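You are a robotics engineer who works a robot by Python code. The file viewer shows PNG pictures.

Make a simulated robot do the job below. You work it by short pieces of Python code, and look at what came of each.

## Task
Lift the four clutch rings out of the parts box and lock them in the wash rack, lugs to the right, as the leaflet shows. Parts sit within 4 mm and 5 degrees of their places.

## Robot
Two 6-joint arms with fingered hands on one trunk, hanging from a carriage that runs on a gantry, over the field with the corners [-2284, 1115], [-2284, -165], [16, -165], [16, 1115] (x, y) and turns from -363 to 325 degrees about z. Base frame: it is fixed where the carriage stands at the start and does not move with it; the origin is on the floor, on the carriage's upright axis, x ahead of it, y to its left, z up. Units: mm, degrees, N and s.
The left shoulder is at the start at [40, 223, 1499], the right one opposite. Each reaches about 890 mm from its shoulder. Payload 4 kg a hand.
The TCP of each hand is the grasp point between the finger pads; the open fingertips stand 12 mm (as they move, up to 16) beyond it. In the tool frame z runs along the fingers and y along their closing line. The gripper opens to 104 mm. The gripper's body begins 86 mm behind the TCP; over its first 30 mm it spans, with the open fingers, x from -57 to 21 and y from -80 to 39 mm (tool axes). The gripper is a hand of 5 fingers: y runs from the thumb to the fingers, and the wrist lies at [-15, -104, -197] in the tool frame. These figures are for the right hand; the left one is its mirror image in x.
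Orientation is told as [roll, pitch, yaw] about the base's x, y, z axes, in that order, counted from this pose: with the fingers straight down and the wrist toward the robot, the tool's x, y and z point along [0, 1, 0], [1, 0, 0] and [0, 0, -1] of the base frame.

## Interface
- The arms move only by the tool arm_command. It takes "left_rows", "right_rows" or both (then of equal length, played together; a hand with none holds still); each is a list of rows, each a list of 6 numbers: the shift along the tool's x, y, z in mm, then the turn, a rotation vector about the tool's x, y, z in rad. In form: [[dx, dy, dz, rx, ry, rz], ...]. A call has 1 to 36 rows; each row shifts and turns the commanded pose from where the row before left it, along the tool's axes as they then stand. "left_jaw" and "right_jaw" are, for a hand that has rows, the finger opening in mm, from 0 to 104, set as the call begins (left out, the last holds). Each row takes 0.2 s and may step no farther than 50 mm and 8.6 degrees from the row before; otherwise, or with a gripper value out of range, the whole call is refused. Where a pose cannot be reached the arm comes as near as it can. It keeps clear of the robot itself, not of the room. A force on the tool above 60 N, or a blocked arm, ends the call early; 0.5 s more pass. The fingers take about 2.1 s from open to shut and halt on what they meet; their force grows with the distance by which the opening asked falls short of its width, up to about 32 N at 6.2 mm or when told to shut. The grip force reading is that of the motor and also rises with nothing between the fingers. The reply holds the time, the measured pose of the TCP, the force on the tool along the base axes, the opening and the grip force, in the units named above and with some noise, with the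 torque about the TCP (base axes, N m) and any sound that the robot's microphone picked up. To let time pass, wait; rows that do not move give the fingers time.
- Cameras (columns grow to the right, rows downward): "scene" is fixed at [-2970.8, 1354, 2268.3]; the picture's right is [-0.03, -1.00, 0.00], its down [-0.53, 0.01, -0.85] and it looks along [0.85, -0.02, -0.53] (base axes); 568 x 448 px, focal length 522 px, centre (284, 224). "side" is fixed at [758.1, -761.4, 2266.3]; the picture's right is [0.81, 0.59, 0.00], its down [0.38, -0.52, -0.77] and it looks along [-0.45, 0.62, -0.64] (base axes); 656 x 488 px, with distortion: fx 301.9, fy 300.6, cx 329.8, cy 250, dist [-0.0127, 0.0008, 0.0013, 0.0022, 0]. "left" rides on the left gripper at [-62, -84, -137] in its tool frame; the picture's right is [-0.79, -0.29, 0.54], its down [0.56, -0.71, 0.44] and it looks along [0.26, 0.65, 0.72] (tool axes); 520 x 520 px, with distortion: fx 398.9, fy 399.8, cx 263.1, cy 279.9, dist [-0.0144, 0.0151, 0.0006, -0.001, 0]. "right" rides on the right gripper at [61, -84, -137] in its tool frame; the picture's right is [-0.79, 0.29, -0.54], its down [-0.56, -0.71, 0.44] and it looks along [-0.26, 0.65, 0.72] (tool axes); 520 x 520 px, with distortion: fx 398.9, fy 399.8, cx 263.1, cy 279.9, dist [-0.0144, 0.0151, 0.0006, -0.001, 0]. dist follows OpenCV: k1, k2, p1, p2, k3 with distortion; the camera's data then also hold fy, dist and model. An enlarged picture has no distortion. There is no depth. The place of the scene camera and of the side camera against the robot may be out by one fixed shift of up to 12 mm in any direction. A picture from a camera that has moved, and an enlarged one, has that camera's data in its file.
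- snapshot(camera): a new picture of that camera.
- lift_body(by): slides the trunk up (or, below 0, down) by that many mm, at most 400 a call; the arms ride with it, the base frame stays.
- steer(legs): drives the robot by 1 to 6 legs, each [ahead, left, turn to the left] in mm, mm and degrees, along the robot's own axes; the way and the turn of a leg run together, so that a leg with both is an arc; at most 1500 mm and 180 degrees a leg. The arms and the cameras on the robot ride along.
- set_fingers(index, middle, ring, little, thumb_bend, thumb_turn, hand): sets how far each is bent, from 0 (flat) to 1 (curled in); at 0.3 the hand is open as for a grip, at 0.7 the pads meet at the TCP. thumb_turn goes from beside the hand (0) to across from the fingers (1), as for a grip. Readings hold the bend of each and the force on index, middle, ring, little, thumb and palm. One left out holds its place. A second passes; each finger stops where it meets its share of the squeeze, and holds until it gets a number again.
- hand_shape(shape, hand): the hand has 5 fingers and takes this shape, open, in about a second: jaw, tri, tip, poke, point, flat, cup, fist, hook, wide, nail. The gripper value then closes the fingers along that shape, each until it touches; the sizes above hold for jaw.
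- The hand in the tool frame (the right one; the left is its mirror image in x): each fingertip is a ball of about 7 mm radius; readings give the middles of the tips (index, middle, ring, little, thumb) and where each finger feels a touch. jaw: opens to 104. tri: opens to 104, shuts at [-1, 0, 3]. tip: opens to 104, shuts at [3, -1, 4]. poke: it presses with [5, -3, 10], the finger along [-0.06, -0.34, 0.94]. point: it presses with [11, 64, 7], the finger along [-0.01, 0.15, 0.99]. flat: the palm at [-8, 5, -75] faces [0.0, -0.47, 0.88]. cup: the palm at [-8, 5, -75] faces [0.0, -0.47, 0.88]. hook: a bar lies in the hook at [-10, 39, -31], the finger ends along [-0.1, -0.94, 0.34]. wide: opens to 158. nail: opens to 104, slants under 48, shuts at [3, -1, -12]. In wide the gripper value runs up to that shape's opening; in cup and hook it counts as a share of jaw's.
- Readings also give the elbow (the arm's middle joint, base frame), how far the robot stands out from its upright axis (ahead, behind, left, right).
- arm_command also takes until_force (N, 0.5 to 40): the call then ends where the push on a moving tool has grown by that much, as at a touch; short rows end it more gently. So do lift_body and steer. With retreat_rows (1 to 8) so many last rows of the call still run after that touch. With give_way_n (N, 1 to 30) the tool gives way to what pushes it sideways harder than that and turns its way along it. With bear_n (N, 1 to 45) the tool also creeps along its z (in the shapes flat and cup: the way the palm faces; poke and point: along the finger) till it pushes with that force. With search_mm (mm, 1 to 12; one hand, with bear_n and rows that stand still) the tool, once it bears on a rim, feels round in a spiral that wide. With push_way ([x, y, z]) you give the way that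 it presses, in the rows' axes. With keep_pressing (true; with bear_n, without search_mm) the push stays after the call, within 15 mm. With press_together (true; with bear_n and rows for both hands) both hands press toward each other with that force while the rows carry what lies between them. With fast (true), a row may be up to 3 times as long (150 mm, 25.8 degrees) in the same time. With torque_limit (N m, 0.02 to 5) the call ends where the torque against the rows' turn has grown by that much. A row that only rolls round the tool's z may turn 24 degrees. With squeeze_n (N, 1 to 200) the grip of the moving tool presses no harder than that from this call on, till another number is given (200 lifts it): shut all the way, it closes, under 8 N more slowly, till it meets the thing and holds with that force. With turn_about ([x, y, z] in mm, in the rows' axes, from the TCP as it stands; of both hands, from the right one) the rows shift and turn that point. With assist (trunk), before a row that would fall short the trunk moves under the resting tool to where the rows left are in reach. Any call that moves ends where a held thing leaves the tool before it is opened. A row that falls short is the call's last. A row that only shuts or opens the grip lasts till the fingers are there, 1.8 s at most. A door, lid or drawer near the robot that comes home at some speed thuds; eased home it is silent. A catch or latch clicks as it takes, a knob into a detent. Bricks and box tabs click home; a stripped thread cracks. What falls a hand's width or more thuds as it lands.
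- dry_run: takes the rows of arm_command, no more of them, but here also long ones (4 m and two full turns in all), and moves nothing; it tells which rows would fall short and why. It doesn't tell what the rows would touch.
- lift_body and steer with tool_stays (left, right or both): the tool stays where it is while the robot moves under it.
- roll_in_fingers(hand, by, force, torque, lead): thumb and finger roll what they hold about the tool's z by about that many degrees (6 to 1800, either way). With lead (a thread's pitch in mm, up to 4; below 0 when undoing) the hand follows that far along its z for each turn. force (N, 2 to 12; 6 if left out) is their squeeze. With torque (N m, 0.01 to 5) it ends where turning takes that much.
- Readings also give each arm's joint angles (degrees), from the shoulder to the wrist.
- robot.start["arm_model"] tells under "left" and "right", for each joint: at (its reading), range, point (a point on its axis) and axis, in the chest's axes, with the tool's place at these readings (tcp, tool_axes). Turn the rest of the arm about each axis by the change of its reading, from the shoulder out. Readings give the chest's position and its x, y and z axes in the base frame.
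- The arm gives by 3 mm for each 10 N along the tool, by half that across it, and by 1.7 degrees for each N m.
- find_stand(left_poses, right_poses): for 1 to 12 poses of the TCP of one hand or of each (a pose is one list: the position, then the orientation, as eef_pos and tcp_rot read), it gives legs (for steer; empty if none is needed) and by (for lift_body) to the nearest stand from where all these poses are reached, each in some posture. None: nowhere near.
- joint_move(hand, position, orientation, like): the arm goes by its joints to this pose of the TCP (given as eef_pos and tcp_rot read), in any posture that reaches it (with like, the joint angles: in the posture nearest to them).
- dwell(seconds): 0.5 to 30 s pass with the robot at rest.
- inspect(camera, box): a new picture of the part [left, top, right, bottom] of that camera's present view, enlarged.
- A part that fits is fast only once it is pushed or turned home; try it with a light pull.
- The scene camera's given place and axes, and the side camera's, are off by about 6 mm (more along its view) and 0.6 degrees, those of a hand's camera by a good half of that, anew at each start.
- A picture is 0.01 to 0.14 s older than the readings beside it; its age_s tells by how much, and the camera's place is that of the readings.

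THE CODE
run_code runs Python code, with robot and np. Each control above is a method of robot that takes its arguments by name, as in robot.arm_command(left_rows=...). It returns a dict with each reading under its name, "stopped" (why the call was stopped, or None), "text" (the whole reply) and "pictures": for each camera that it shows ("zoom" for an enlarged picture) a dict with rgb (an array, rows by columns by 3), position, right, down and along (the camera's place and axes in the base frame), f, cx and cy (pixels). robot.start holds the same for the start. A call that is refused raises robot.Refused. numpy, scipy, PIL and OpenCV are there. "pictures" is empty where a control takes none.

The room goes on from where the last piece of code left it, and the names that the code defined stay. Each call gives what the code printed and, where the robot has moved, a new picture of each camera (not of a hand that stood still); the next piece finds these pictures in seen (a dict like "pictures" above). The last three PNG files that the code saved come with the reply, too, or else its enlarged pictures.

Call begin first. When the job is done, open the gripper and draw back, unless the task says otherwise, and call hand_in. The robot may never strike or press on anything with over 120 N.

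Request:
begin()

```text
The code runs in /workdir/runs/start0.
clock: 0.0
left_eef_pos: [493.6, 208.6, 1182.8]
left_tcp_rot: [-0.3, 0.0, -0.1]
left_contact_force: [-0.5, 0.6, 0.8]
left_moment: [-0.02, 0.01, -0.02]
left_finger_gap: 103.6
left_grip_force: 0.1
left_shape: jaw
left_bend: [0.3, 0.3, 0.3, 0.3, 0.3, 0.98]
left_finger forces: [0.0, 0.0, 0.1, 0.0, 0.0, 0.0]
left_fingertips: [[-11.5, 58.6, 2.8], [9.5, 59.7, 4.4], [31.4, 59.1, -0.4], [55.4, 54.9, -17.4], [0.2, -58.9, 2.2]]
left_joint angles: [15.8, 16.9, 0.0, 120.1, -163.9, 97.7, -171.5]
left_elbow: [157.1, 323.6, 1188.7]
right_eef_pos: [457.6, -298.1, 1182.5]
right_tcp_rot: [0.2, -0.1, 0.0]
right_contact_force: [0.8, 0.9, -0.3]
right_moment: [-0.02, 0.01, 0.02]
right_finger_gap: 103.6
right_grip_force: 0.1
right_shape: jaw
right_bend: [0.3, 0.3, 0.3, 0.3, 0.3, 0.98]
right_finger forces: [0.1, 0.1, 0.1, 0.1, 0.1, 0.0]
right_fingertips: [[9.9, 57.7, 3.0], [-10.4, 58.6, 4.0], [-30.9, 58.9, -0.2], [-55.2, 55.3, -18.6], [-0.2, -59.3, 1.9]]
right_joint angles: [-50.0, 131.4, 0.0, 129.0, 3.6, -37.0, 128.7]
right_elbow: [233.4, -484.8, 1624.3]
trunk travel left (down, up): [-672.0, 128.0]
robot x, y, heading: [0.2, 0.2, 0.0]
stands out: [570.0, 94.0, 386.0, 562.0]
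chest position: [-1.3, 0.4, 1498.0]
chest axes: [[1.0, 0.0, 0.0], [0.0, 1.0, 0.0], [0.0, 0.0, 1.0]]
at 0 s; pictures: scene, right, left, side
```

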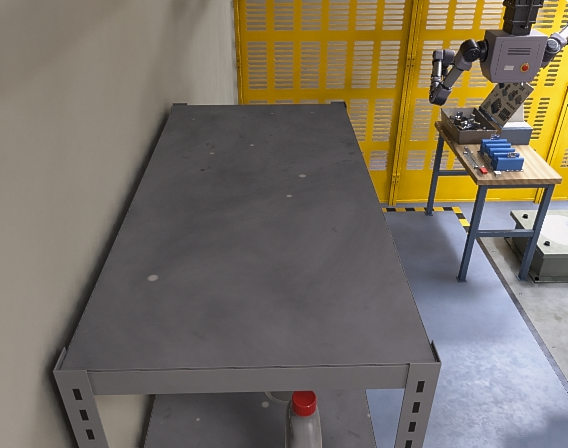

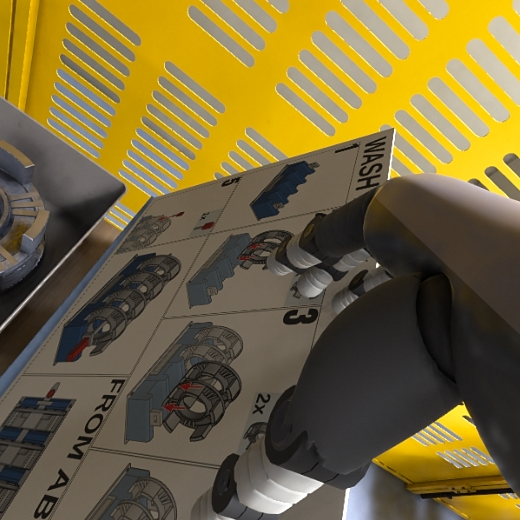

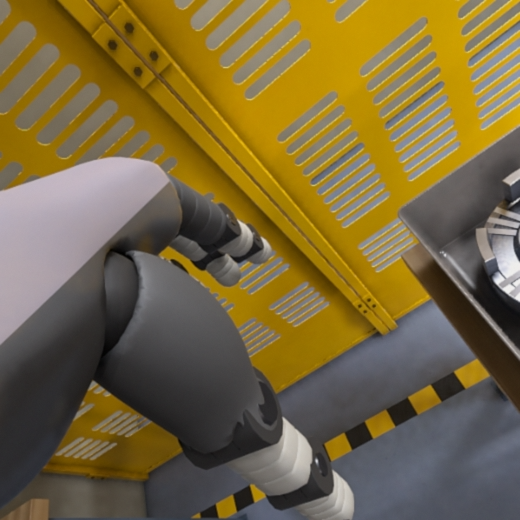

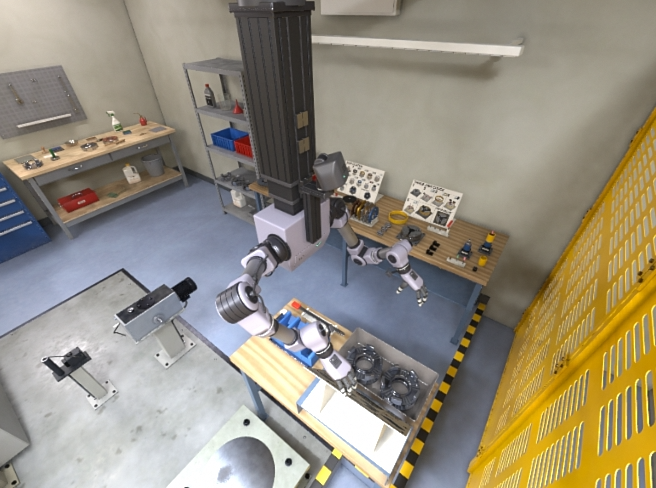

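```python
import numpy as np
from PIL import Image
print(robot.start.keys())
print(robot.start['arm_model'])
r=robot.inspect(camera='scene',box=[420,70,550,200]); Image.fromarray(r['pictures']['zoom']['rgb']).save('a.png')
r=robot.inspect(camera='side',box=[240,290,450,480]); Image.fromarray(r['pictures']['zoom']['rgb']).save('b.png')
print(r['pictures']['zoom']['rgb'].shape)
print({k:v for k,v in r['pictures']['zoom'].items() if k!='rgb'})
```

```text
dict_keys(['stopped', 'text', 'clock', 'left_eef_pos', 'left_tcp_rot', 'left_contact_force', 'left_moment', 'left_finger_gap', 'left_grip_force', 'left_shape', 'left_bend', 'left_finger forces', 'left_fingertips', 'left_joint angles', 'left_elbow', 'right_eef_pos', 'right_tcp_rot', 'right_contact_force', 'right_moment', 'right_finger_gap', 'right_grip_force', 'right_shape', 'right_bend', 'right_finger forces', 'right_fingertips', 'right_joint angles', 'right_elbow', 'trunk travel left (down, up)', 'robot x, y, heading', 'stands out', 'chest position', 'chest axes', 'pictures', 'arm_model'])
{'left': {'at': [15.81, 16.94, 0.0, 120.12, -163.87, 97.72, -171.48], 'range': [[-66.0, 170.0], [-23.0, 147.0], [0.0, 0.0], [2.0, 144.0], [-164.0, 164.0], [-115.0, 115.0], [-172.0, 172.0]], 'point': [[40.0, 152.4, 0.0], [40.0, 223.0, 0.0], [66.9, 253.1, -95.0], [158.8, 323.2, -308.5], [249.6, 316.4, -259.5], [389.4, 223.8, -118.4], [422.5, 223.6, -162.3]], 'axis': [[0.0, -1.0, 0.0], [0.9622, 0.0, 0.2724], [0.0, 0.0, 0.0], [0.0794, -0.9566, -0.2803], [-0.7015, 0.1462, -0.6975], [0.1206, 0.989, 0.086], [-0.6017, 0.0039, 0.7987]], 'slides': [False, False, False, False, False, False, False], 'tcp': [493.8, 208.0, -315.6], 'tool_axes': [[0.0022, 1.0, -0.0032], [1.0, -0.0022, -0.0001], [-0.0001, -0.0032, -1.0]]}, 'right': {'at': [-49.96, 131.44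, 0.0, 129.04, 3.58, -37.05, 128.68], 'range': [[-66.0, 170.0], [-23.0, 147.0], [0.0, 0.0], [2.0, 144.0], [-164.0, 164.0], [-115.0, 115.0], [-172.0, 172.0]], 'point': [[40.0, -152.3, 0.0], [40.0, -223.0, 0.0], [92.3, -300.4, 44.0], [233.8, -481.0, 123.3], [275.9, -451.9, 33.5], [352.7, -313.7, -118.2], [385.9, -313.6, -162.1]], 'axis': [[0.0, -1.0, 0.0], [-0.6433, 0.0, 0.7656], [0.0, 0.0, 0.0], [0.574, 0.6618, 0.4823], [0.1806, 0.4722, -0.8628], [0.6227, 0.6242, 0.4719], [0.6028, 0.0018, -0.7979]], 'slides': [False, False, False, False, False, False, False], 'tcp': [457.4, -298.3, -315.3], 'tool_axes': [[-0.0003, 1.0, 0.002], [1.0, 0.0003, 0.0013], [0.0013, 0.002, -1.0]]}}
(489, 656, 3)
{'position': array([ 758.1, -761.4, 2266.3]), 'right': array([0.8073, 0.5902, 0.    ]), 'down': array([ 0.3797, -0.5194, -0.7656]), 'along': array([-0.4518,  0.618 , -0.6434]), 'f': 766.9, 'cx': 290.5, 'cy': -102.0, 'age_s': 0.032}
at 0 s; pictures: a.png, b.png
```

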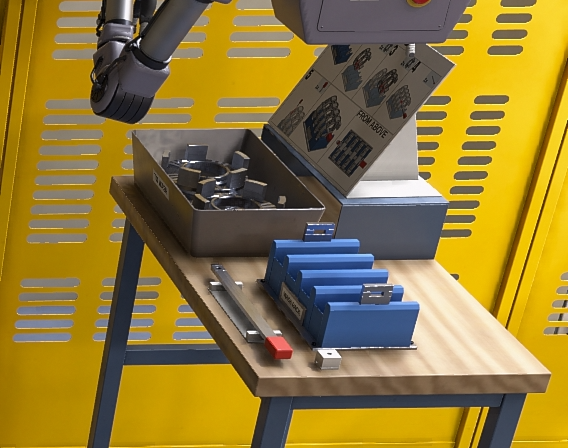

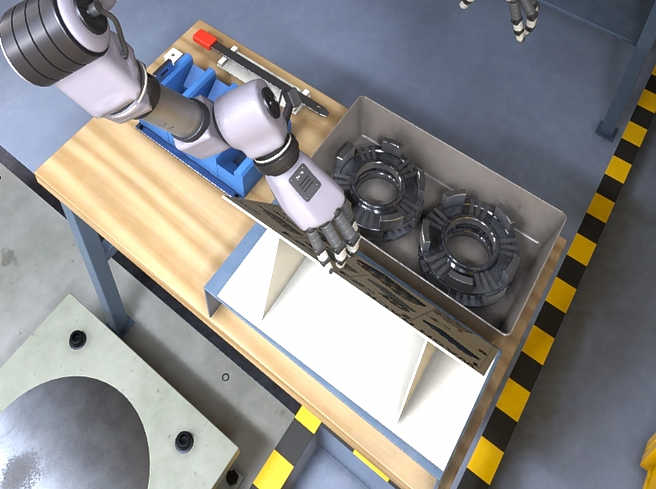

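```python
import cv2, pickle
from scipy.spatial.transform import Rotation as Rot
def zoom(cam,box,name=None):
    r=robot.inspect(camera=cam,box=box); p=r['pictures']['zoom']
    if name: Image.fromarray(p['rgb']).save(name)
    return p
zoom('scene',[478,78,538,134],'a.png')
zoom('right',[20,120,400,500],'b.png')
zoom('scene',[455,125,535,185],'c.png')
for k,v in robot.start['pictures'].items(): print(k,{a:b for a,b in v.items() if a!='rgb'})
```

```text
scene {'position': array([-2970.8,  1354. ,  2268.3]), 'right': array([-0.0257, -0.9997,  0.    ]), 'down': array([-0.5283,  0.0136, -0.8489]), 'along': array([ 0.8487, -0.0218, -0.5285]), 'f': 522.2, 'cx': 284.0, 'cy': 224.0, 'age_s': 0.039}
right {'position': array([ 372.3, -237.1, 1320.5]), 'right': array([ 0.2888, -0.7901,  0.5407]), 'down': array([-0.7049, -0.5578, -0.4382]), 'along': array([ 0.6478, -0.2546, -0.718 ]), 'f': 398.9, 'cx': 263.1, 'cy': 279.9, 'fy': 399.8, 'dist': array([-0.0144,  0.0151,  0.0006, -0.001 ,  0.    ]), 'model': 'radial', 'age_s': 0.041}
left {'position': array([ 409.2,  146.4, 1319.6]), 'right': array([-0.2901, -0.7897, -0.5406]), 'down': array([-0.7035,  0.559 , -0.4389]), 'along': array([ 0.6488,  0.2529, -0.7177]), 'f': 398.9, 'cx': 263.1, 'cy': 279.9, 'fy': 399.8, 'dist': array([-0.0144,  0.0151,  0.0006, -0.001 ,  0.    ]), 'model': 'radial', 'age_s': 0.018}
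side {'position': array([ 758.1, -761.4, 2266.3]), 'right': array([0.8073, 0.5902, 0.    ]), 'down': array([ 0.3797, -0.5194, -0.7656]), 'along': array([-0.4518,  0.618 , -0.6434]), 'f': 301.9, 'cx': 329.8, 'cy': 250.0, 'fy': 300.6, 'dist': array([-0.0127,  0.0008,  0.0013,  0.0022,  0.    ]), 'model': 'radial', 'age_s': 0.032}
at 0 s; pictures: a.png, b.png, c.png
```

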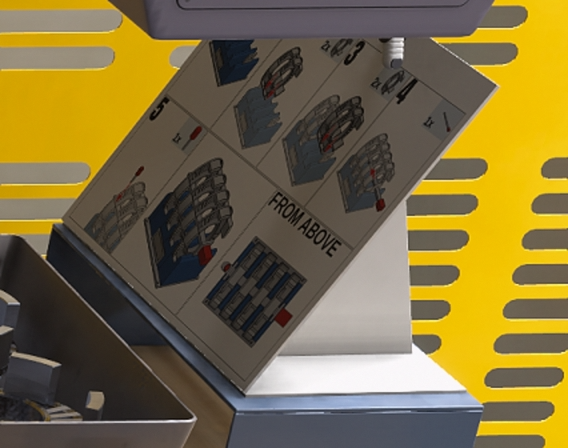

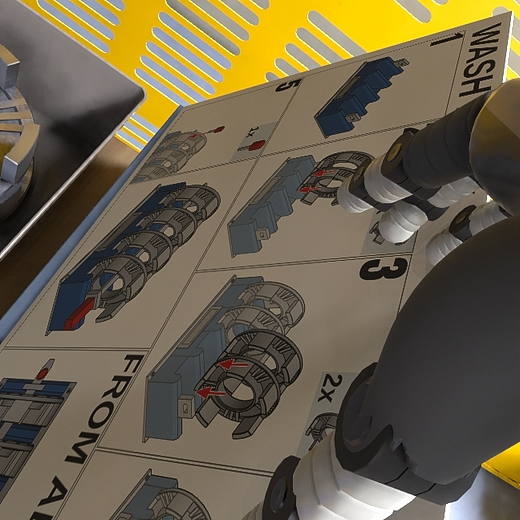

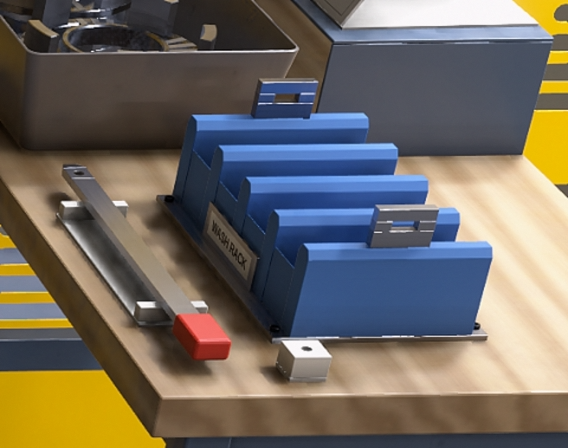

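```python
R0=np.array([[0,1,0],[1,0,0],[0,0,-1.]]).T
def rpy2R(rpy): return Rot.from_euler('xyz',rpy,degrees=True).as_matrix()@R0
def R2rpy(R): return Rot.from_matrix(R@R0.T).as_euler('xyz',degrees=True)
def ray(p,u,v):
    fx=p['f']; fy=p.get('fy',fx)
    if 'dist' in p and p['dist'] is not None:
        K=np.array([[fx,0,p['cx']],[0,fy,p['cy']],[0,0,1.]])
        x,y=cv2.undistortPoints(np.array([[[u,v]]],float),K,np.array(p['dist'],float))[0,0]
    else: x=(u-p['cx'])/fx; y=(v-p['cy'])/fy
    d=np.array(p['along'])+x*np.array(p['right'])+y*np.array(p['down'])
    return np.array(p['position'],float),d/np.linalg.norm(d)
def proj(p,P):
    P=np.atleast_2d(P)-p['position']
    c=np.stack([P@p['right'],P@p['down'],P@p['along']],1)
    fx=p['f']; fy=p.get('fy',fx)
    K=np.array([[fx,0,p['cx']],[0,fy,p['cy']],[0,0,1.]])
    d=np.array(p['dist'],float) if 'dist' in p else np.zeros(5)
    return cv2.projectPoints(c,np.zeros(3),np.zeros(3),K,d)[0][:,0]
def onz(p,u,v,z):
    o,d=ray(p,u,v); return o+d*(z-o[2])/d[2]
def onplane(p,u,v,P0,n):
    o,d=ray(p,u,v); return o+d*((np.array(P0)-o)@n)/(d@n)
def tri(*obs):
    A=np.zeros((3,3));b=np.zeros(3);rs=[]
    for p,u,v in obs:
        o,d=ray(p,u,v); M=np.eye(3)-np.outer(d,d); A+=M;b+=M@o; rs.append((o,M))
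    X=np.linalg.solve(A,b)
    return X.round(1),[round(float(np.linalg.norm(M@(X-o))),1) for o,M in rs]
np.set_printoptions(suppress=True,precision=2,linewidth=150)
sc=zoom('scene',[420,70,550,200]); sd=zoom('side',[240,290,450,480])
print('corner front-right',tri((sc,258,378),(sd,200,21)))
print('corner back-right',tri((sc,550,375),(sd,36,176)))
print('corner front-left',tri((sc,110,177),(sd,566,240)))
print('red',tri((sc,279,343),(sd,205,38)))
print('block',tri((sc,328,352),(sd,174,55)))
print('box c',tri((sc,192,210),(sd,361,96)),tri((sc,132,131),(sd,567,213)))
print('leaflet top',tri((sc,455,65),(sd,223,196)))
zoom('side',[280,295,360,350],'a.png')
zoom('side',[335,325,445,425],'b.png')
zoom('side',[330,150,510,290],'c.png')
```

```text
corner front-right (array([-161.5,  110.4,  820.4]), [6.0, 6.0])
corner back-right (array([-162.9, -403.7,  819.4]), [11.6, 11.6])
corner front-left (array([770.8, 112.8, 834.2]), [3.9, 3.9])
red (array([-95.1,  56.7, 855.7]), [5.9, 5.9])
block (array([-123.3,  -21.1,  850.8]), [6.7, 6.7])
box c (array([317.9,  91.1, 938.8]), [3.0, 3.0]) (array([751.9,  89.9, 947.2]), [0.9, 0.9])
leaflet top (array([ 338.7, -359.6, 1219.2]), [3.9, 3.9])
at 0 s; pictures: a.png, b.png, c.png
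```

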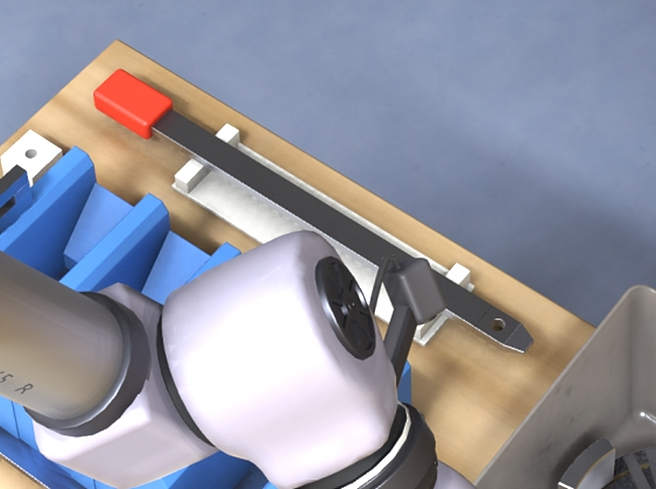

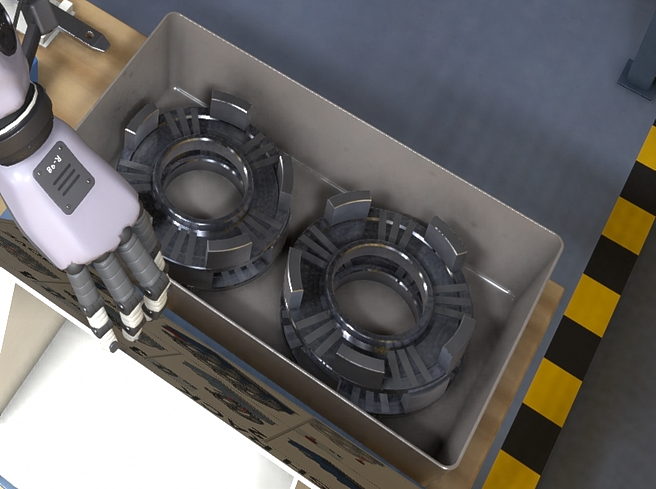

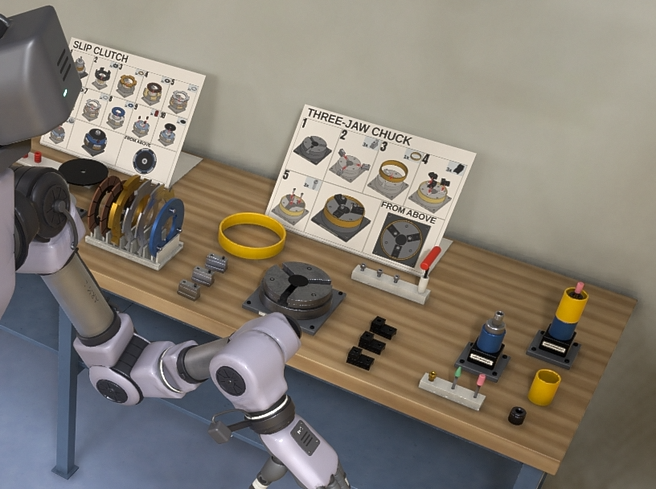

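```python
sd=robot.start['pictures']['side']
for uv in [(509,237),(484,286),(400,250),(345,228)]: print(onz(sd,*uv,830))
S={}
def upd(r,show=False):
    global S
    S=r
    if r.get('stopped'): print('STOPPED',r['stopped'])
    if show: print(r['text'])
    return r
upd(robot.lift_body(by=100))
upd(robot.steer(legs=[[0,300,0]]),True);
```

```text
[ 784.12 1573.14  830.  ]
[769.42 914.11 830.  ]
[168.11 924.52 830.  ]
[-315.32  915.46  830.  ]
clock: 4.0
left_eef_pos: [494.3, 508.4, 1283.5]
left_tcp_rot: [-0.3, 0.0, -0.1]
left_contact_force: [-0.3, -0.6, -0.8]
left_moment: [-0.01, 0.07, 0.01]
left_finger_gap: 103.6
left_grip_force: 0.1
left_shape: jaw
left_bend: [0.3, 0.3, 0.3, 0.3, 0.3, 0.98]
left_finger forces: [0.1, 0.0, 0.0, 0.0, 0.0, 0.0]
left_fingertips: [[-11.5, 58.6, 2.8], [9.5, 59.7, 4.4], [31.4, 59.1, -0.4], [55.4, 54.9, -17.4], [0.2, -58.9, 2.2]]
left_joint angles: [15.9, 16.9, 0.0, 120.0, -163.9, 97.7, -171.5]
left_elbow: [156.6, 624.2, 1290.3]
right_eef_pos: [457.6, 2.7, 1282.7]
right_tcp_rot: [0.2, -0.1, 0.0]
right_contact_force: [0.1, -0.2, 0.7]
right_moment: [0.01, -0.01, 0.03]
right_finger_gap: 103.6
right_grip_force: 0.0
right_shape: jaw
right_bend: [0.3, 0.3, 0.3, 0.3, 0.3, 0.98]
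right_finger forces: [0.0, 0.1, 0.0, 0.1, 0.0, 0.0]
right_fingertips: [[9.9, 57.7, 3.0], [-10.4, 58.6, 4.0], [-30.9, 58.9, -0.2], [-55.2, 55.3, -18.6], [-0.2, -59.3, 1.9]]
right_joint angles: [-50.0, 131.5, 0.0, 129.0, 3.5, -37.0, 128.8]
right_elbow: [232.8, -178.2, 1723.6]
trunk travel left (down, up): [-772.0, 28.0]
robot x, y, heading: [1.1, 301.8, 0.0]
stands out: [570.0, 94.0, 386.0, 562.0]
chest position: [0.3, 300.9, 1598.7]
chest axes: [[1.0, 0.0001, 0.0], [-0.0001, 1.0, -0.0001], [0.0, 0.0001, 1.0]]
at 4 s; pictures: scene, right, left, side
```

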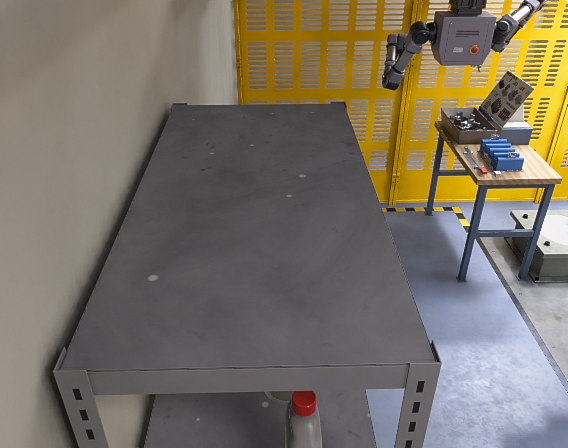

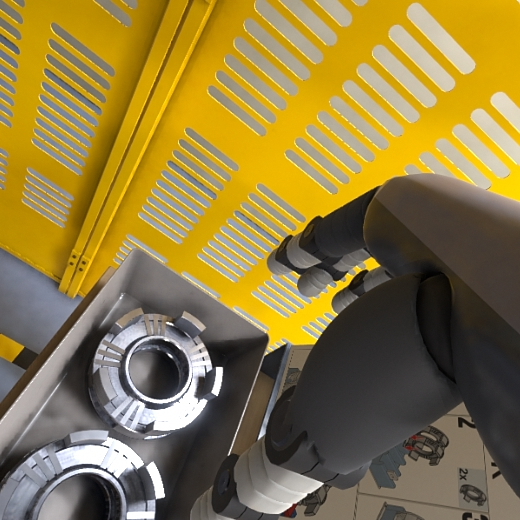

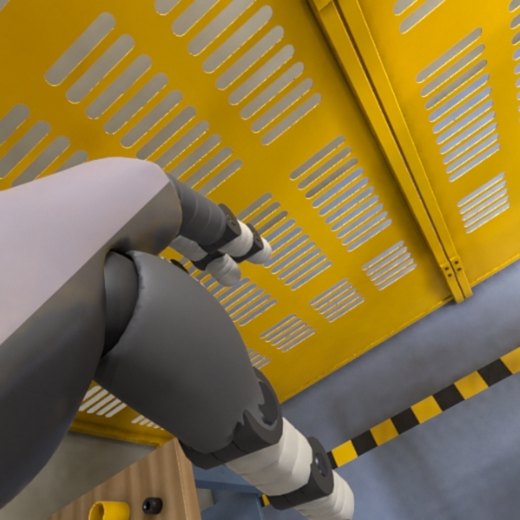

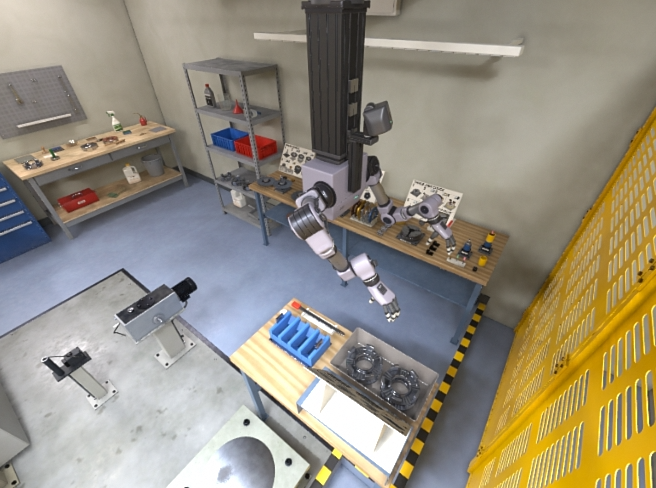

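```python
zoom('side',[255,290,365,375],'a.png')
zoom('side',[225,285,455,495],'b.png')
zoom('scene',[472,66,542,132],'c.png')
```

```text
Traceback (most recent call last):
  File "code5", line 3, in <module>
    zoom('side',[225,285,455,495],'b.png')
    ~~~~^^^^^^^^^^^^^^^^^^^^^^^^^^^^^^^^^^
  File "code2", line 5, in zoom
    r=robot.inspect(camera=cam,box=box); p=r['pictures']['zoom']
Refused: 495 is not a number from 0 to 488
at 4 s; pictures: a.png
```

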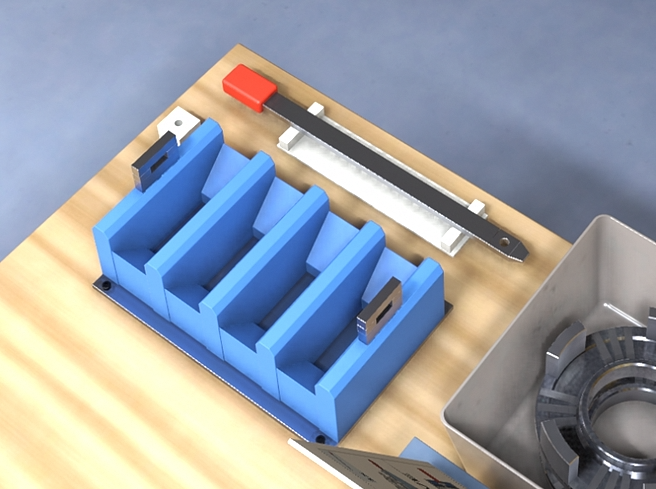

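```python
zoom('side',[225,285,455,488],'a.png')
zoom('side',[240,130,400,230],'b.png')
zoom('scene',[472,66,542,132],'c.png')
```

```text
at 4 s; pictures: a.png, b.png, c.png
```

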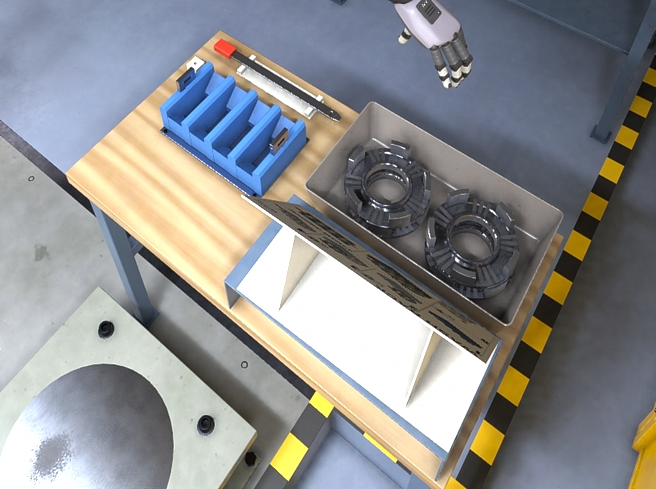

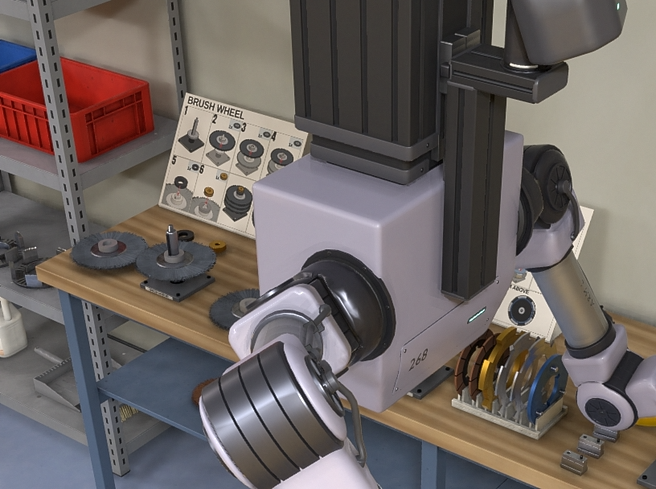

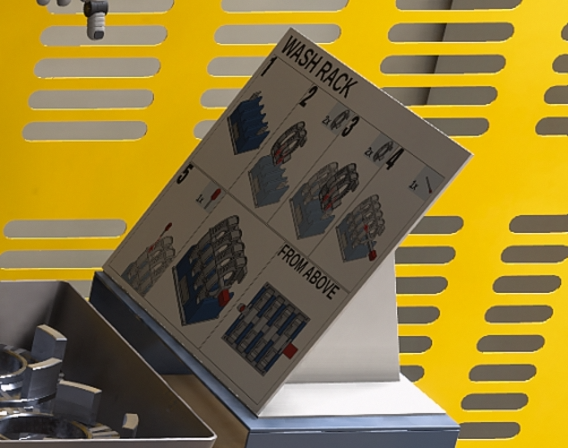

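```python
from scipy.optimize import least_squares
AM=robot.start['arm_model']
def _rot(ax,a):
    ax=np.array(ax,float); n=np.linalg.norm(ax)
    if n<1e-6: return np.eye(3)
    x,y,z=ax/n; K=np.array([[0,-z,y],[z,0,-x],[-y,x,0]]); a=np.radians(a)
    return np.eye(3)+np.sin(a)*K+(1-np.cos(a))*K@K
def fk(h,q,pts=False):
    m=AM[h]; R=np.eye(3); t=np.zeros(3); P=[]
    for i in range(7):
        p=np.array(m['point'][i]); P.append(R@p+t)
        Ri=_rot(m['axis'][i],q[i]-m['at'][i])
        t=R@(p-Ri@p)+t; R=R@Ri
    tcp=R@np.array(m['tcp'])+t; Rt=R@np.array(m['tool_axes']).T
    return (tcp,Rt,np.array(P)) if pts else (tcp,Rt)
def chest(st=None):
    st=st or S
    return np.array(st['chest position'],float),np.array(st['chest axes'],float).T
def mkchest(x,y,hd,z): return np.array([x,y,z],float),_rot([0,0,1],hd)
IDX=[0,1,3,4,5,6]
def ik(h,pos,R,q0,ch=None):
    c,C=ch or chest(); p=C.T@(np.array(pos)-c); Rc=C.T@R
    rg=np.array(AM[h]['range'])[IDX]
    def f(x):
        q=np.zeros(7); q[IDX]=x; t,Rt=fk(h,q)
        return np.r_[t-p,Rot.from_matrix(Rc.T@Rt).as_rotvec()*200]
    s=least_squares(f,np.clip(np.array(q0,float)[IDX],rg[:,0]+.1,rg[:,1]-.1),bounds=(rg[:,0],rg[:,1]),max_nfev=40,xtol=1e-4,ftol=1e-4)
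    q=np.zeros(7); q[IDX]=s.x
    return q,np.linalg.norm(s.fun)
def margin(h,q):
    rg=np.array(AM[h]['range'])[IDX]; x=np.array(q)[IDX]
    return min((x-rg[:,0]).min(),(rg[:,1]-x).min())
def ikall(h,pos,R,ch=None,n=14):
    rng=np.random.default_rng(0); rg=np.array(AM[h]['range']); out=[]
    for i in range(n):
        q,e=ik(h,pos,R,rng.uniform(rg[:,0],rg[:,1]),ch)
        if e<1 and not any(np.abs(q-o).max()<3 for o in out): out.append(q)
    return sorted(out,key=lambda q:-margin(h,q))
def pose(h,st=None):
    st=st or S
    return np.array(st[h+'_eef_pos'],float),rpy2R(st[h+'_tcp_rot'])
def mkrows(p0,R0_,way,step=40,astep=7.0):
    rows=[]; p=np.array(p0,float); R=R0_
    for p1,R1 in way:
        p1=np.array(p1,float); rv=Rot.from_matrix(R.T@R1).as_rotvec()
        n=max(1,int(np.ceil(max(np.linalg.norm(p1-p)/step,np.degrees(np.linalg.norm(rv))/astep))))
        d=(p1-p)/n; dR=Rot.from_rotvec(rv/n).as_matrix()
        for i in range(n):
            rows.append([float(a) for a in np.r_[R.T@d,rv/n]]); R=R@dR
        p=p1
    return rows
def st(h):
    print(h,'t',S['clock'],'pos',S[h+'_eef_pos'],'rpy',S[h+'_tcp_rot'],'F',S[h+'_contact_force'],'M',S[h+'_moment'],'gap',S[h+'_finger_gap'],'ff',S[h+'_finger forces'],'q',S[h+'_joint angles'])
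c,C=chest()
for h in ['left','right']:
    t,Rt=fk(h,S[h+'_joint angles']); print(C@t+c,R2rpy(C@Rt))
import time
t0=time.time()
for h in ['left','right']:
    print(h); 
    for q in ikall(h,*pose(h)): print(q,margin(h,q))
print(time.time()-t0)
```

```text
[ 494.73  508.93 1283.16] [-0.21  0.01 -0.09]
[ 457.79    2.84 1283.27] [ 0.14 -0.07  0.05]
left
[ 15.89 -16.58   0.   120.27 -15.3  -98.07  -8.22] 6.41919560191176
[  15.88   16.89    0.    120.1  -163.83   97.76 -171.42] 0.1658121674336428
right
[-50.11 131.41   0.   128.96   3.3  -37.03 128.94] 15.042635044998661
[   8.25    9.82    0.    130.11    8.91 -100.76    6.58] 13.893895351645256
[   8.31   44.42    0.    120.55 -141.8    84.4  -158.95] 13.049831696002741
1.5346083641052246
at 4 s; pictures: none, as the robot has not moved
```

```python
upd(robot.steer(legs=[[0,200,0],[0,0,-90]]))
print(S['robot x, y, heading'],S['chest position'])
for h in ['left','right']:
    st(h)
    p,R=pose(h)
    for q in ikall(h,p,R): print(q,margin(h,q))
```

```text
[-1.9, 503.9, -91.8] [1.2, 500.5, 1598.7]
left t 9.5 pos [195.8, 1.2, 1283.7] rpy [0.0, 0.0, -91.6] F [-0.1, 0.0, -0.4] M [0.0, 0.02, 0.04] gap 103.6 ff [0.0, 0.1, 0.1, 0.0, 0.0, 0.0] q [15.9, 16.9, 0.0, 120.0, -163.9, 97.7, -171.5]
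[ 15.94 -16.86   0.   120.15 -15.78 -97.93  -8.56] 6.13590837888864
[  15.93   16.77    0.    120.12 -164.     97.85 -171.67] 9.19114383464148e-05
right t 9.5 pos [-309.1, 51.3, 1283.8] rpy [0.2, -0.1, -91.4] F [-0.1, -0.1, 0.7] M [-0.02, 0.0, 0.02] gap 103.7 ff [0.1, 0.0, 0.0, 0.1, 0.0, 0.0] q [-50.0, 131.5, 0.0, 129.0, 3.5, -37.0, 128.8]
[-49.82 131.04   0.   129.13   3.65 -37.02 128.24] 14.866807975891106
[   8.3    10.11    0.    130.27    9.2  -100.94    6.74] 13.730860118944094
[   8.36   44.72    0.    120.6  -141.51   84.38 -158.86] 13.144310941140986
at 9 s; pictures: scene, right, left, side
```

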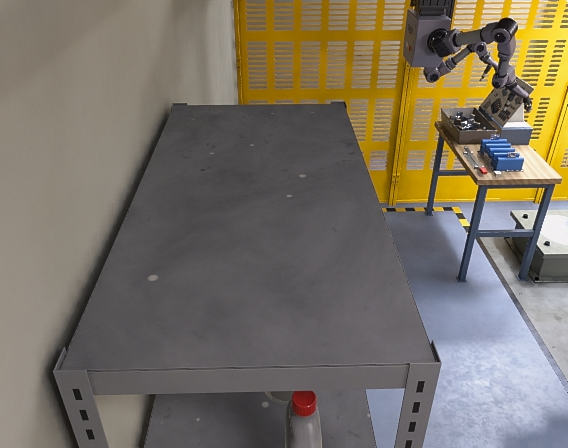

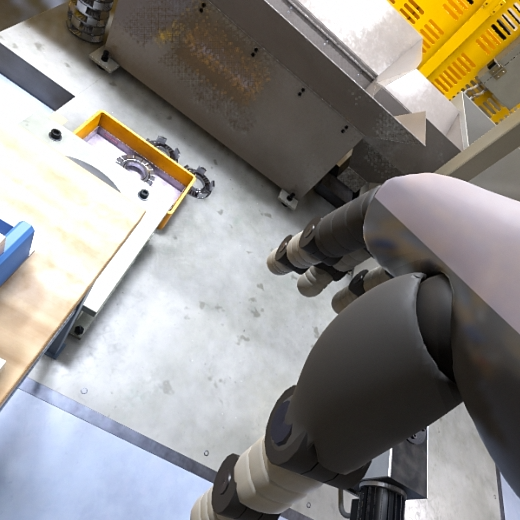

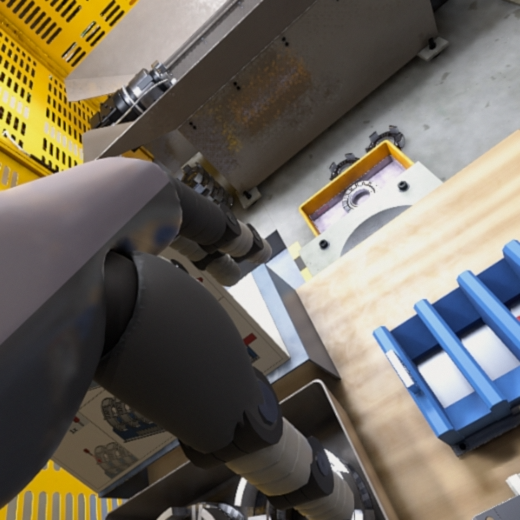

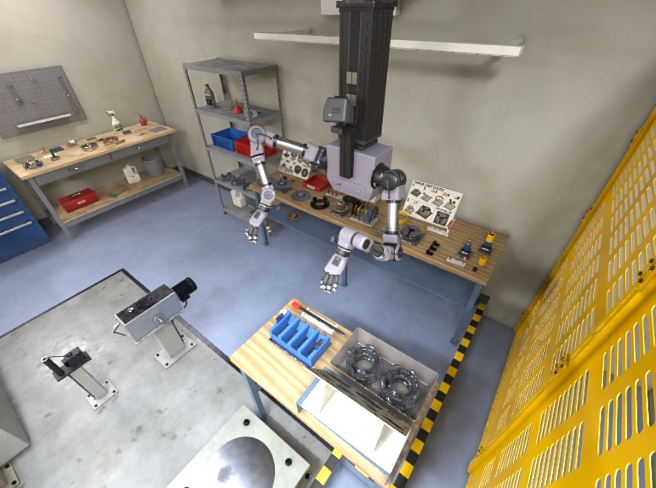

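```python
zoom('left',[360,240,520,460],'a.png')
zoom('side',[265,305,335,370],'b.png')
```

```text
at 9 s; pictures: a.png, b.png
```

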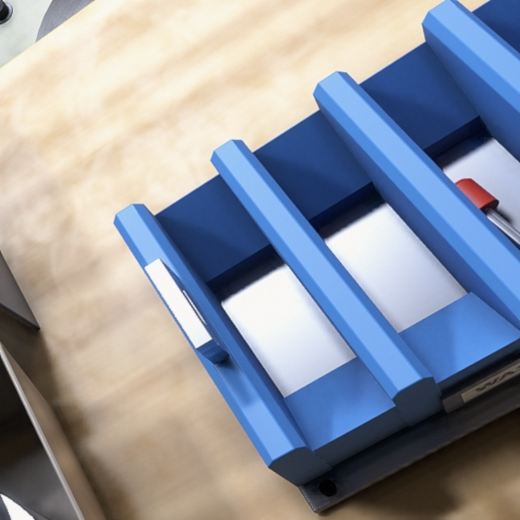

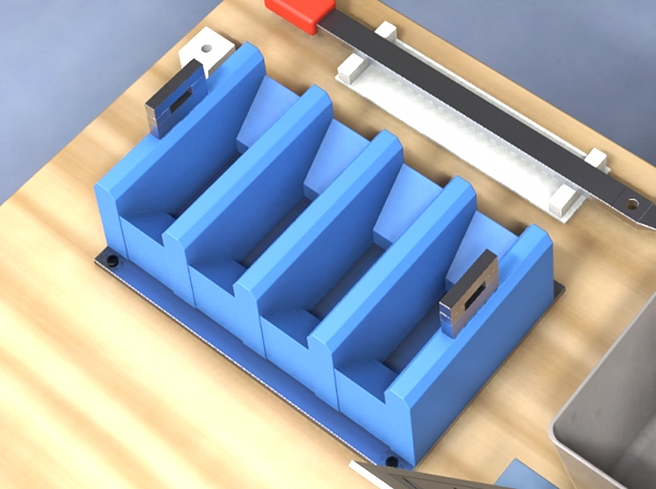

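```python
for h,p,like in [('right',[-300,20,1280],[8,10,0,130,9,-100,6]),('left',[260,20,1280],[16,-10,0,120,-10,-98,-8])]:
    q,e=ik(h,p,rpy2R([0,-10,-90]),like); print(q,e)
    upd(robot.joint_move(hand=h,position=p,orientation=[0,-10,-90],like=[float(a) for a in q])); st(h)
```

```text
[  5.69   7.16   0.   128.32   6.44 -86.74   3.38] 1.936116877221859e-08
right t 13.9 pos [-300.9, 19.1, 1279.6] rpy [0.2, -10.0, -90.2] F [0.6, -0.2, 0.2] M [0.0, 0.01, -0.02] gap 103.7 ff [0.0, 0.0, 0.0, 0.1, 0.0, 0.0] q [5.7, 6.6, 0.0, 128.1, 6.0, -86.5, 3.2]
[  4.85  -0.83   0.   130.32  -1.7  -88.17   0.48] 1.9516446691127263e-10
left t 19.6 pos [260.2, 20.1, 1280.1] rpy [-0.3, -10.1, -90.0] F [-0.6, -0.3, -0.2] M [0.03, 0.0, -0.01] gap 103.7 ff [0.0, 0.0, 0.0, 0.0, 0.1, 0.0] q [4.6, -0.6, 0.0, 130.3, -1.4, -87.9, 0.7]
at 20 s; pictures: scene, right, left, side
```

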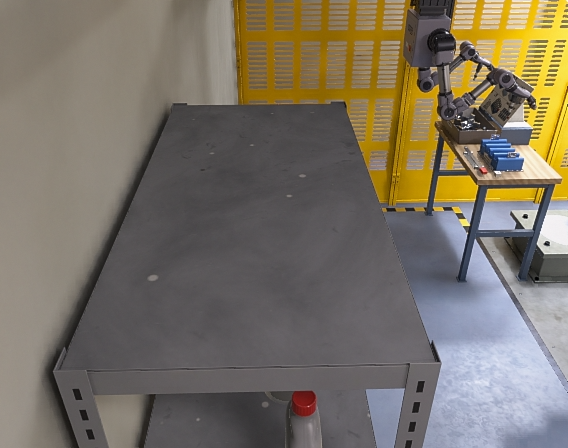

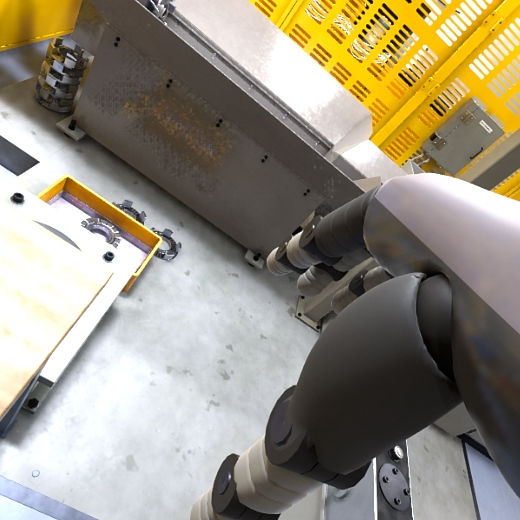

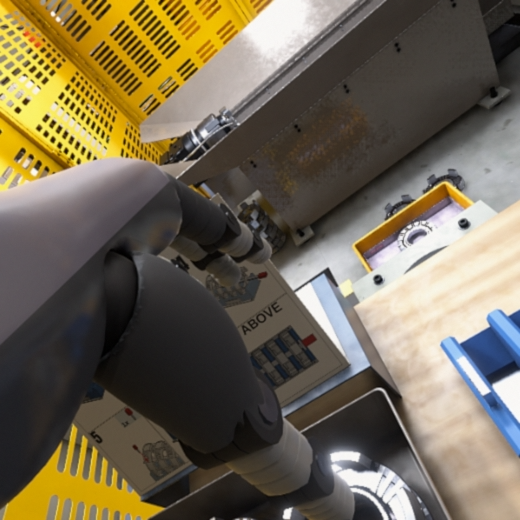

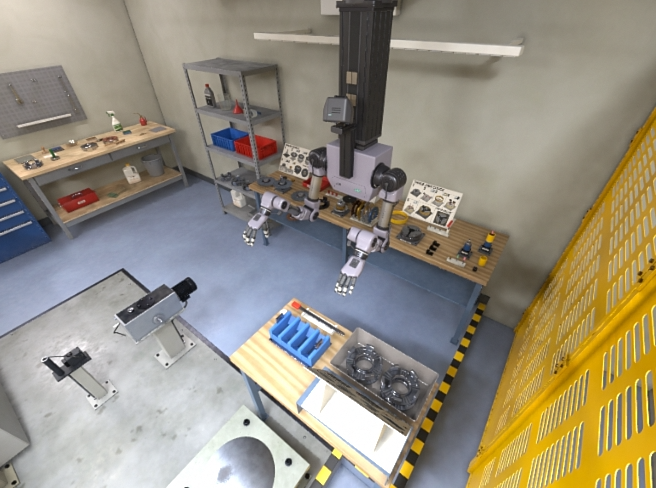

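```python
CAM={}
for h in ['left','right']:
    p=robot.start['pictures'][h]; t,R=pose(h,robot.start)
    CAM[h]=dict(p=R.T@(p['position']-t),right=R.T@p['right'],down=R.T@p['down'],along=R.T@p['along'])
print(CAM)
def lookpos(h,R,target,dist,uv):
    c=CAM[h]; d=c['along']+(uv[0]-263.1)/399*c['right']+(uv[1]-279.9)/399*c['down']; d/=np.linalg.norm(d)
    return np.array(target)-R@(c['p']+d*dist)
def check(h,way,ch=None,q=None,verbose=False):
    q=np.array(S[h+'_joint angles']) if q is None else q
    p,R=pose(h) if ch is None else (ch[1]@fk(h,q)[0]+ch[0],ch[1]@fk(h,q)[1])
    worst=0;mm=999; c,C=ch or chest(); ez=1e9
    for row in mkrows(p,R,way,60,10):
        p=p+R@np.array(row[:3]); R=R@Rot.from_rotvec(row[3:]).as_matrix()
        q,e=ik(h,p,R,q,ch); worst=max(worst,e); mm=min(mm,margin(h,q))
        P=fk(h,q,True)[2]@C.T+c
        if verbose: print(p,q,round(e,1),'elbow',P[3],'wrist',P[5])
    return round(worst,1),round(mm,1),q
def go(h,way,step=40,astep=7.0,jaw=None,chk=True,still=0,**kw):
    if isinstance(way,tuple): way=[way]
    if chk:
        w,m,q=check(h,way)
        if w>2: raise Exception(f'unreachable {w} {m} {q}')
    rows=mkrows(*pose(h),way,step,astep)+[[0.]*6]*still
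    while rows:
        a={h+'_rows':rows[:36]}; rows=rows[36:]
        if jaw is not None: a[h+'_jaw']=jaw
        upd(robot.arm_command(**a,**kw))
        if S['stopped']: break
    return S
def snap(cam,name=None):
    p=robot.snapshot(camera=cam)['pictures'][cam]
    if name: Image.fromarray(p['rgb']).save(name)
    return p
R=rpy2R([0,-15,-75]); p=lookpos('left',R,[540,-270,1080],480,(380,200)); print(p,check('left',[(p,R)]))
```

```text
{'left': {'p': array([ -63.06,  -84.29, -136.47]), 'right': array([-0.79, -0.29,  0.54]), 'down': array([ 0.56, -0.7 ,  0.44]), 'along': array([0.26, 0.65, 0.72])}, 'right': {'p': array([  61.48,  -85.06, -137.93]), 'right': array([-0.79,  0.29, -0.54]), 'down': array([-0.56, -0.71,  0.44]), 'along': array([-0.26,  0.65,  0.72])}}
[ 564.68   30.18 1232.06] (np.float64(4.1), np.float64(13.8), array([-38.7 ,  80.43,   0.  ,  99.81,  -4.2 , -22.97,  94.68]))
at 20 s; pictures: none, as the robot has not moved
```

```python
print(check('left',[(p,R)],verbose=True))
for q in ikall('left',p,R): print(q)
for h in ['left']:
    t,Rt,P=fk(h,np.zeros(7),True); print(t,Rt); print(P)
    t,Rt,P=fk(h,np.array([0,0,0,90,0,0,0]),True); print(t,Rt); print(P)
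```

```text
[ 310.95   21.78 1272.09] [ -0.07  15.13   0.   130.15   7.39 -81.86  12.94] 0.0 elbow [ 311.46  423.52 1266.14] wrist [ 320.4   162.15 1445.99]
[ 361.69   23.46 1264.09] [ -6.16  30.95   0.   128.1   13.64 -72.02  25.5 ] 0.0 elbow [ 399.36  452.68 1301.66] wrist [ 364.47  166.53 1436.01]
[ 412.44   25.14 1256.08] [-13.51  46.2    0.   124.24  16.6  -59.74  38.7 ] 0.0 elbow [ 471.41  475.5  1359.67] wrist [ 408.43  170.58 1425.98]
[ 463.19   26.82 1248.08] [-22.34  60.62   0.   118.47  15.17 -46.2   54.31] 0.0 elbow [ 523.16  484.16 1430.66] wrist [ 452.3   174.31 1415.89]
[ 513.94   28.5  1240.07] [-36.69  78.64   0.   109.05   1.46 -30.34  85.82] 0.4 elbow [ 560.17  463.29 1525.85] wrist [ 495.83  177.38 1405.56]
[ 564.68   30.18 1232.06] [-38.7   80.43   0.    99.81  -4.2  -22.97  94.68] 4.1 elbow [ 562.02  459.16 1534.72] wrist [ 538.27  177.37 1393.25]
(np.float64(4.1), np.float64(13.8), array([-38.7 ,  80.43,   0.  ,  99.81,  -4.2 , -22.97,  94.68]))
[   4.66  270.52 -873.39] [[-0.   0.8 -0.6]
 [ 1.   0.  -0. ]
 [-0.  -0.6 -0.8]]
[[  40.    152.4     0.  ]
 [  40.    223.      0.  ]
 [  40.    223.03 -103.22]
 [  70.25  222.93 -344.11]
 [  39.97  222.95 -442.98]
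 [  39.97  285.52 -653.01]
 [  39.95  285.49 -707.99]]
[ 599.53  270.56 -409.7 ] [[ 0.   0.6  0.8]
 [ 1.   0.  -0. ]
 [-0.   0.8 -0.6]]
[[  40.    152.4     0.  ]
 [  40.    223.      0.  ]
 [  40.    223.03 -103.22]
 [  70.25  222.93 -344.11]
 [ 169.12  222.96 -374.39]
 [ 379.15  285.54 -374.4 ]
 [ 434.13  285.52 -374.41]]
at 20 s; pictures: none, as the robot has not moved
```

```python
def drive_to(x,y,hd,**kw):
    x0,y0,h0=S['robot x, y, heading']; c=S['chest position']; x0,y0=c[0],c[1]
    C=chest()[1]; h0=np.degrees(np.arctan2(C[1,0],C[0,0]))
    d=_rot([0,0,1],h0).T@np.array([x-x0,y-y0,0]); dh=(hd-h0+180)%360-180
    legs=[]
    if np.linalg.norm(d)>3: legs.append([float(d[0]),float(d[1]),0])
    if abs(dh)>0.7: legs.append([0,0,float(dh)])
    if legs: upd(robot.steer(legs=legs,**kw))
    print('base',S['robot x, y, heading'],S['chest position'])
drive_to(10,470,-60)
R=rpy2R([0,-15,-70]); p=lookpos('left',R,[540,-270,1080],480,(380,200)); print(p,check('left',[(p,R)]))
go('left',(p,R)); st('left')
```

```text
base [5.7, 471.3, -59.9] [8.6, 469.3, 1599.6]
[ 538.43   31.19 1232.06] (np.float64(0.0), np.float64(22.2), array([ 23.07,  -0.63,   0.  ,  93.14,   8.07, -64.9 ,  -9.95]))
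left t 23.5 pos [537.4, 32.3, 1230.6] rpy [-0.3, -14.9, -69.9] F [-0.5, 0.8, -0.2] M [-0.01, 0.01, -0.01] gap 103.7 ff [0.0, 0.1, 0.0, 0.0, 0.0, 0.0] q [23.0, -0.6, 0.0, 93.3, 8.2, -65.1, -9.8]
at 23 s; pictures: scene, right, left, side
```

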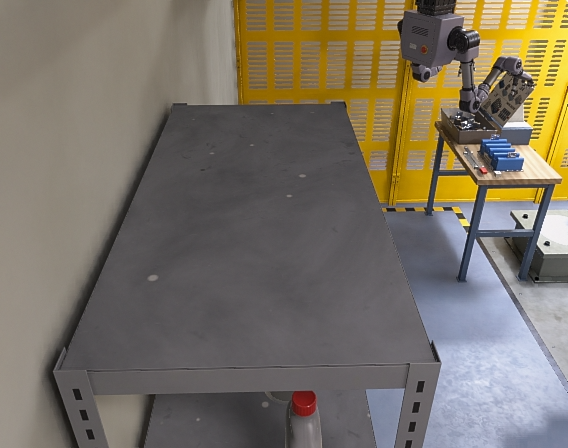

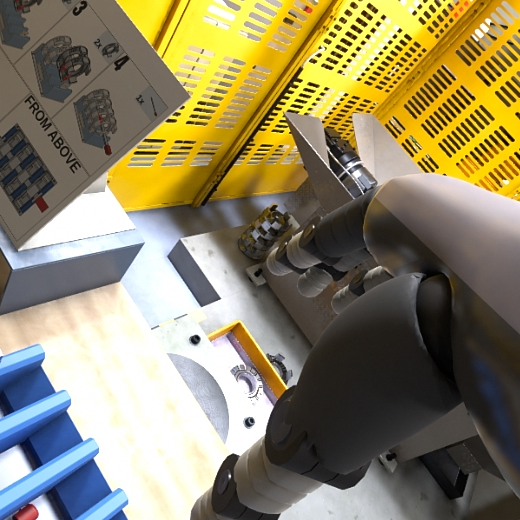

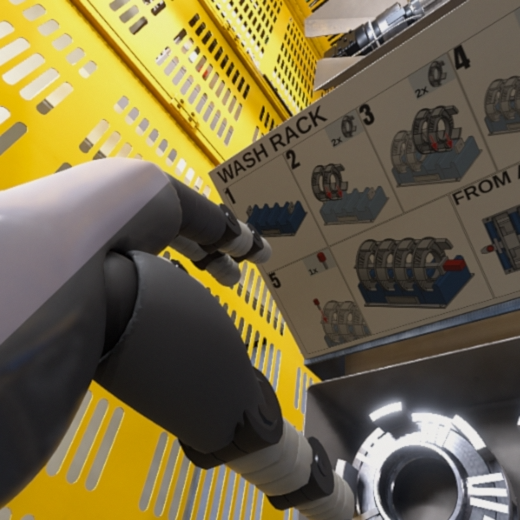

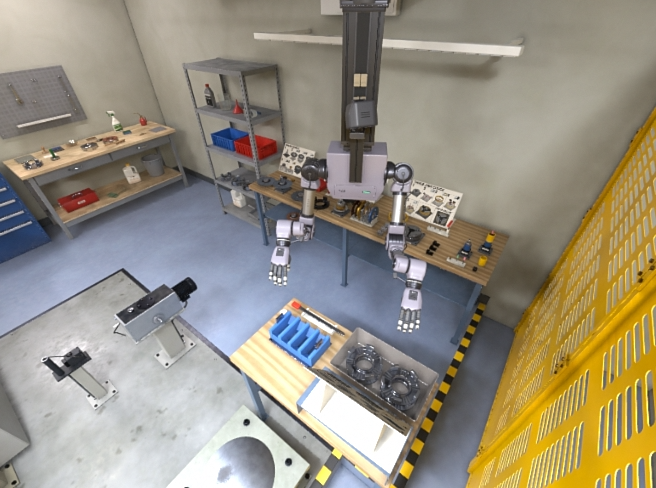

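```python
def bright(im,g=1.8): return np.clip(im.astype(float)*g,0,255).astype(np.uint8)
def rot_im(im,a): return np.array(Image.fromarray(im).rotate(a,resample=Image.BICUBIC))
ims=[rot_im(bright(zoom('left',b)['rgb']),-24) for b in [[295,110,405,220],[380,55,500,175],[270,240,380,350],[345,205,485,345]]]
Image.fromarray(np.vstack([np.hstack(ims[:2]),np.hstack(ims[2:])])).save('a.png')
ims=[rot_im(bright(zoom('right',b)['rgb']),50) for b in [[60,55,180,175],[0,115,110,225]]]
Image.fromarray(np.hstack(ims)).save('b.png')
```

```text
at 23 s; pictures: a.png, b.png
```

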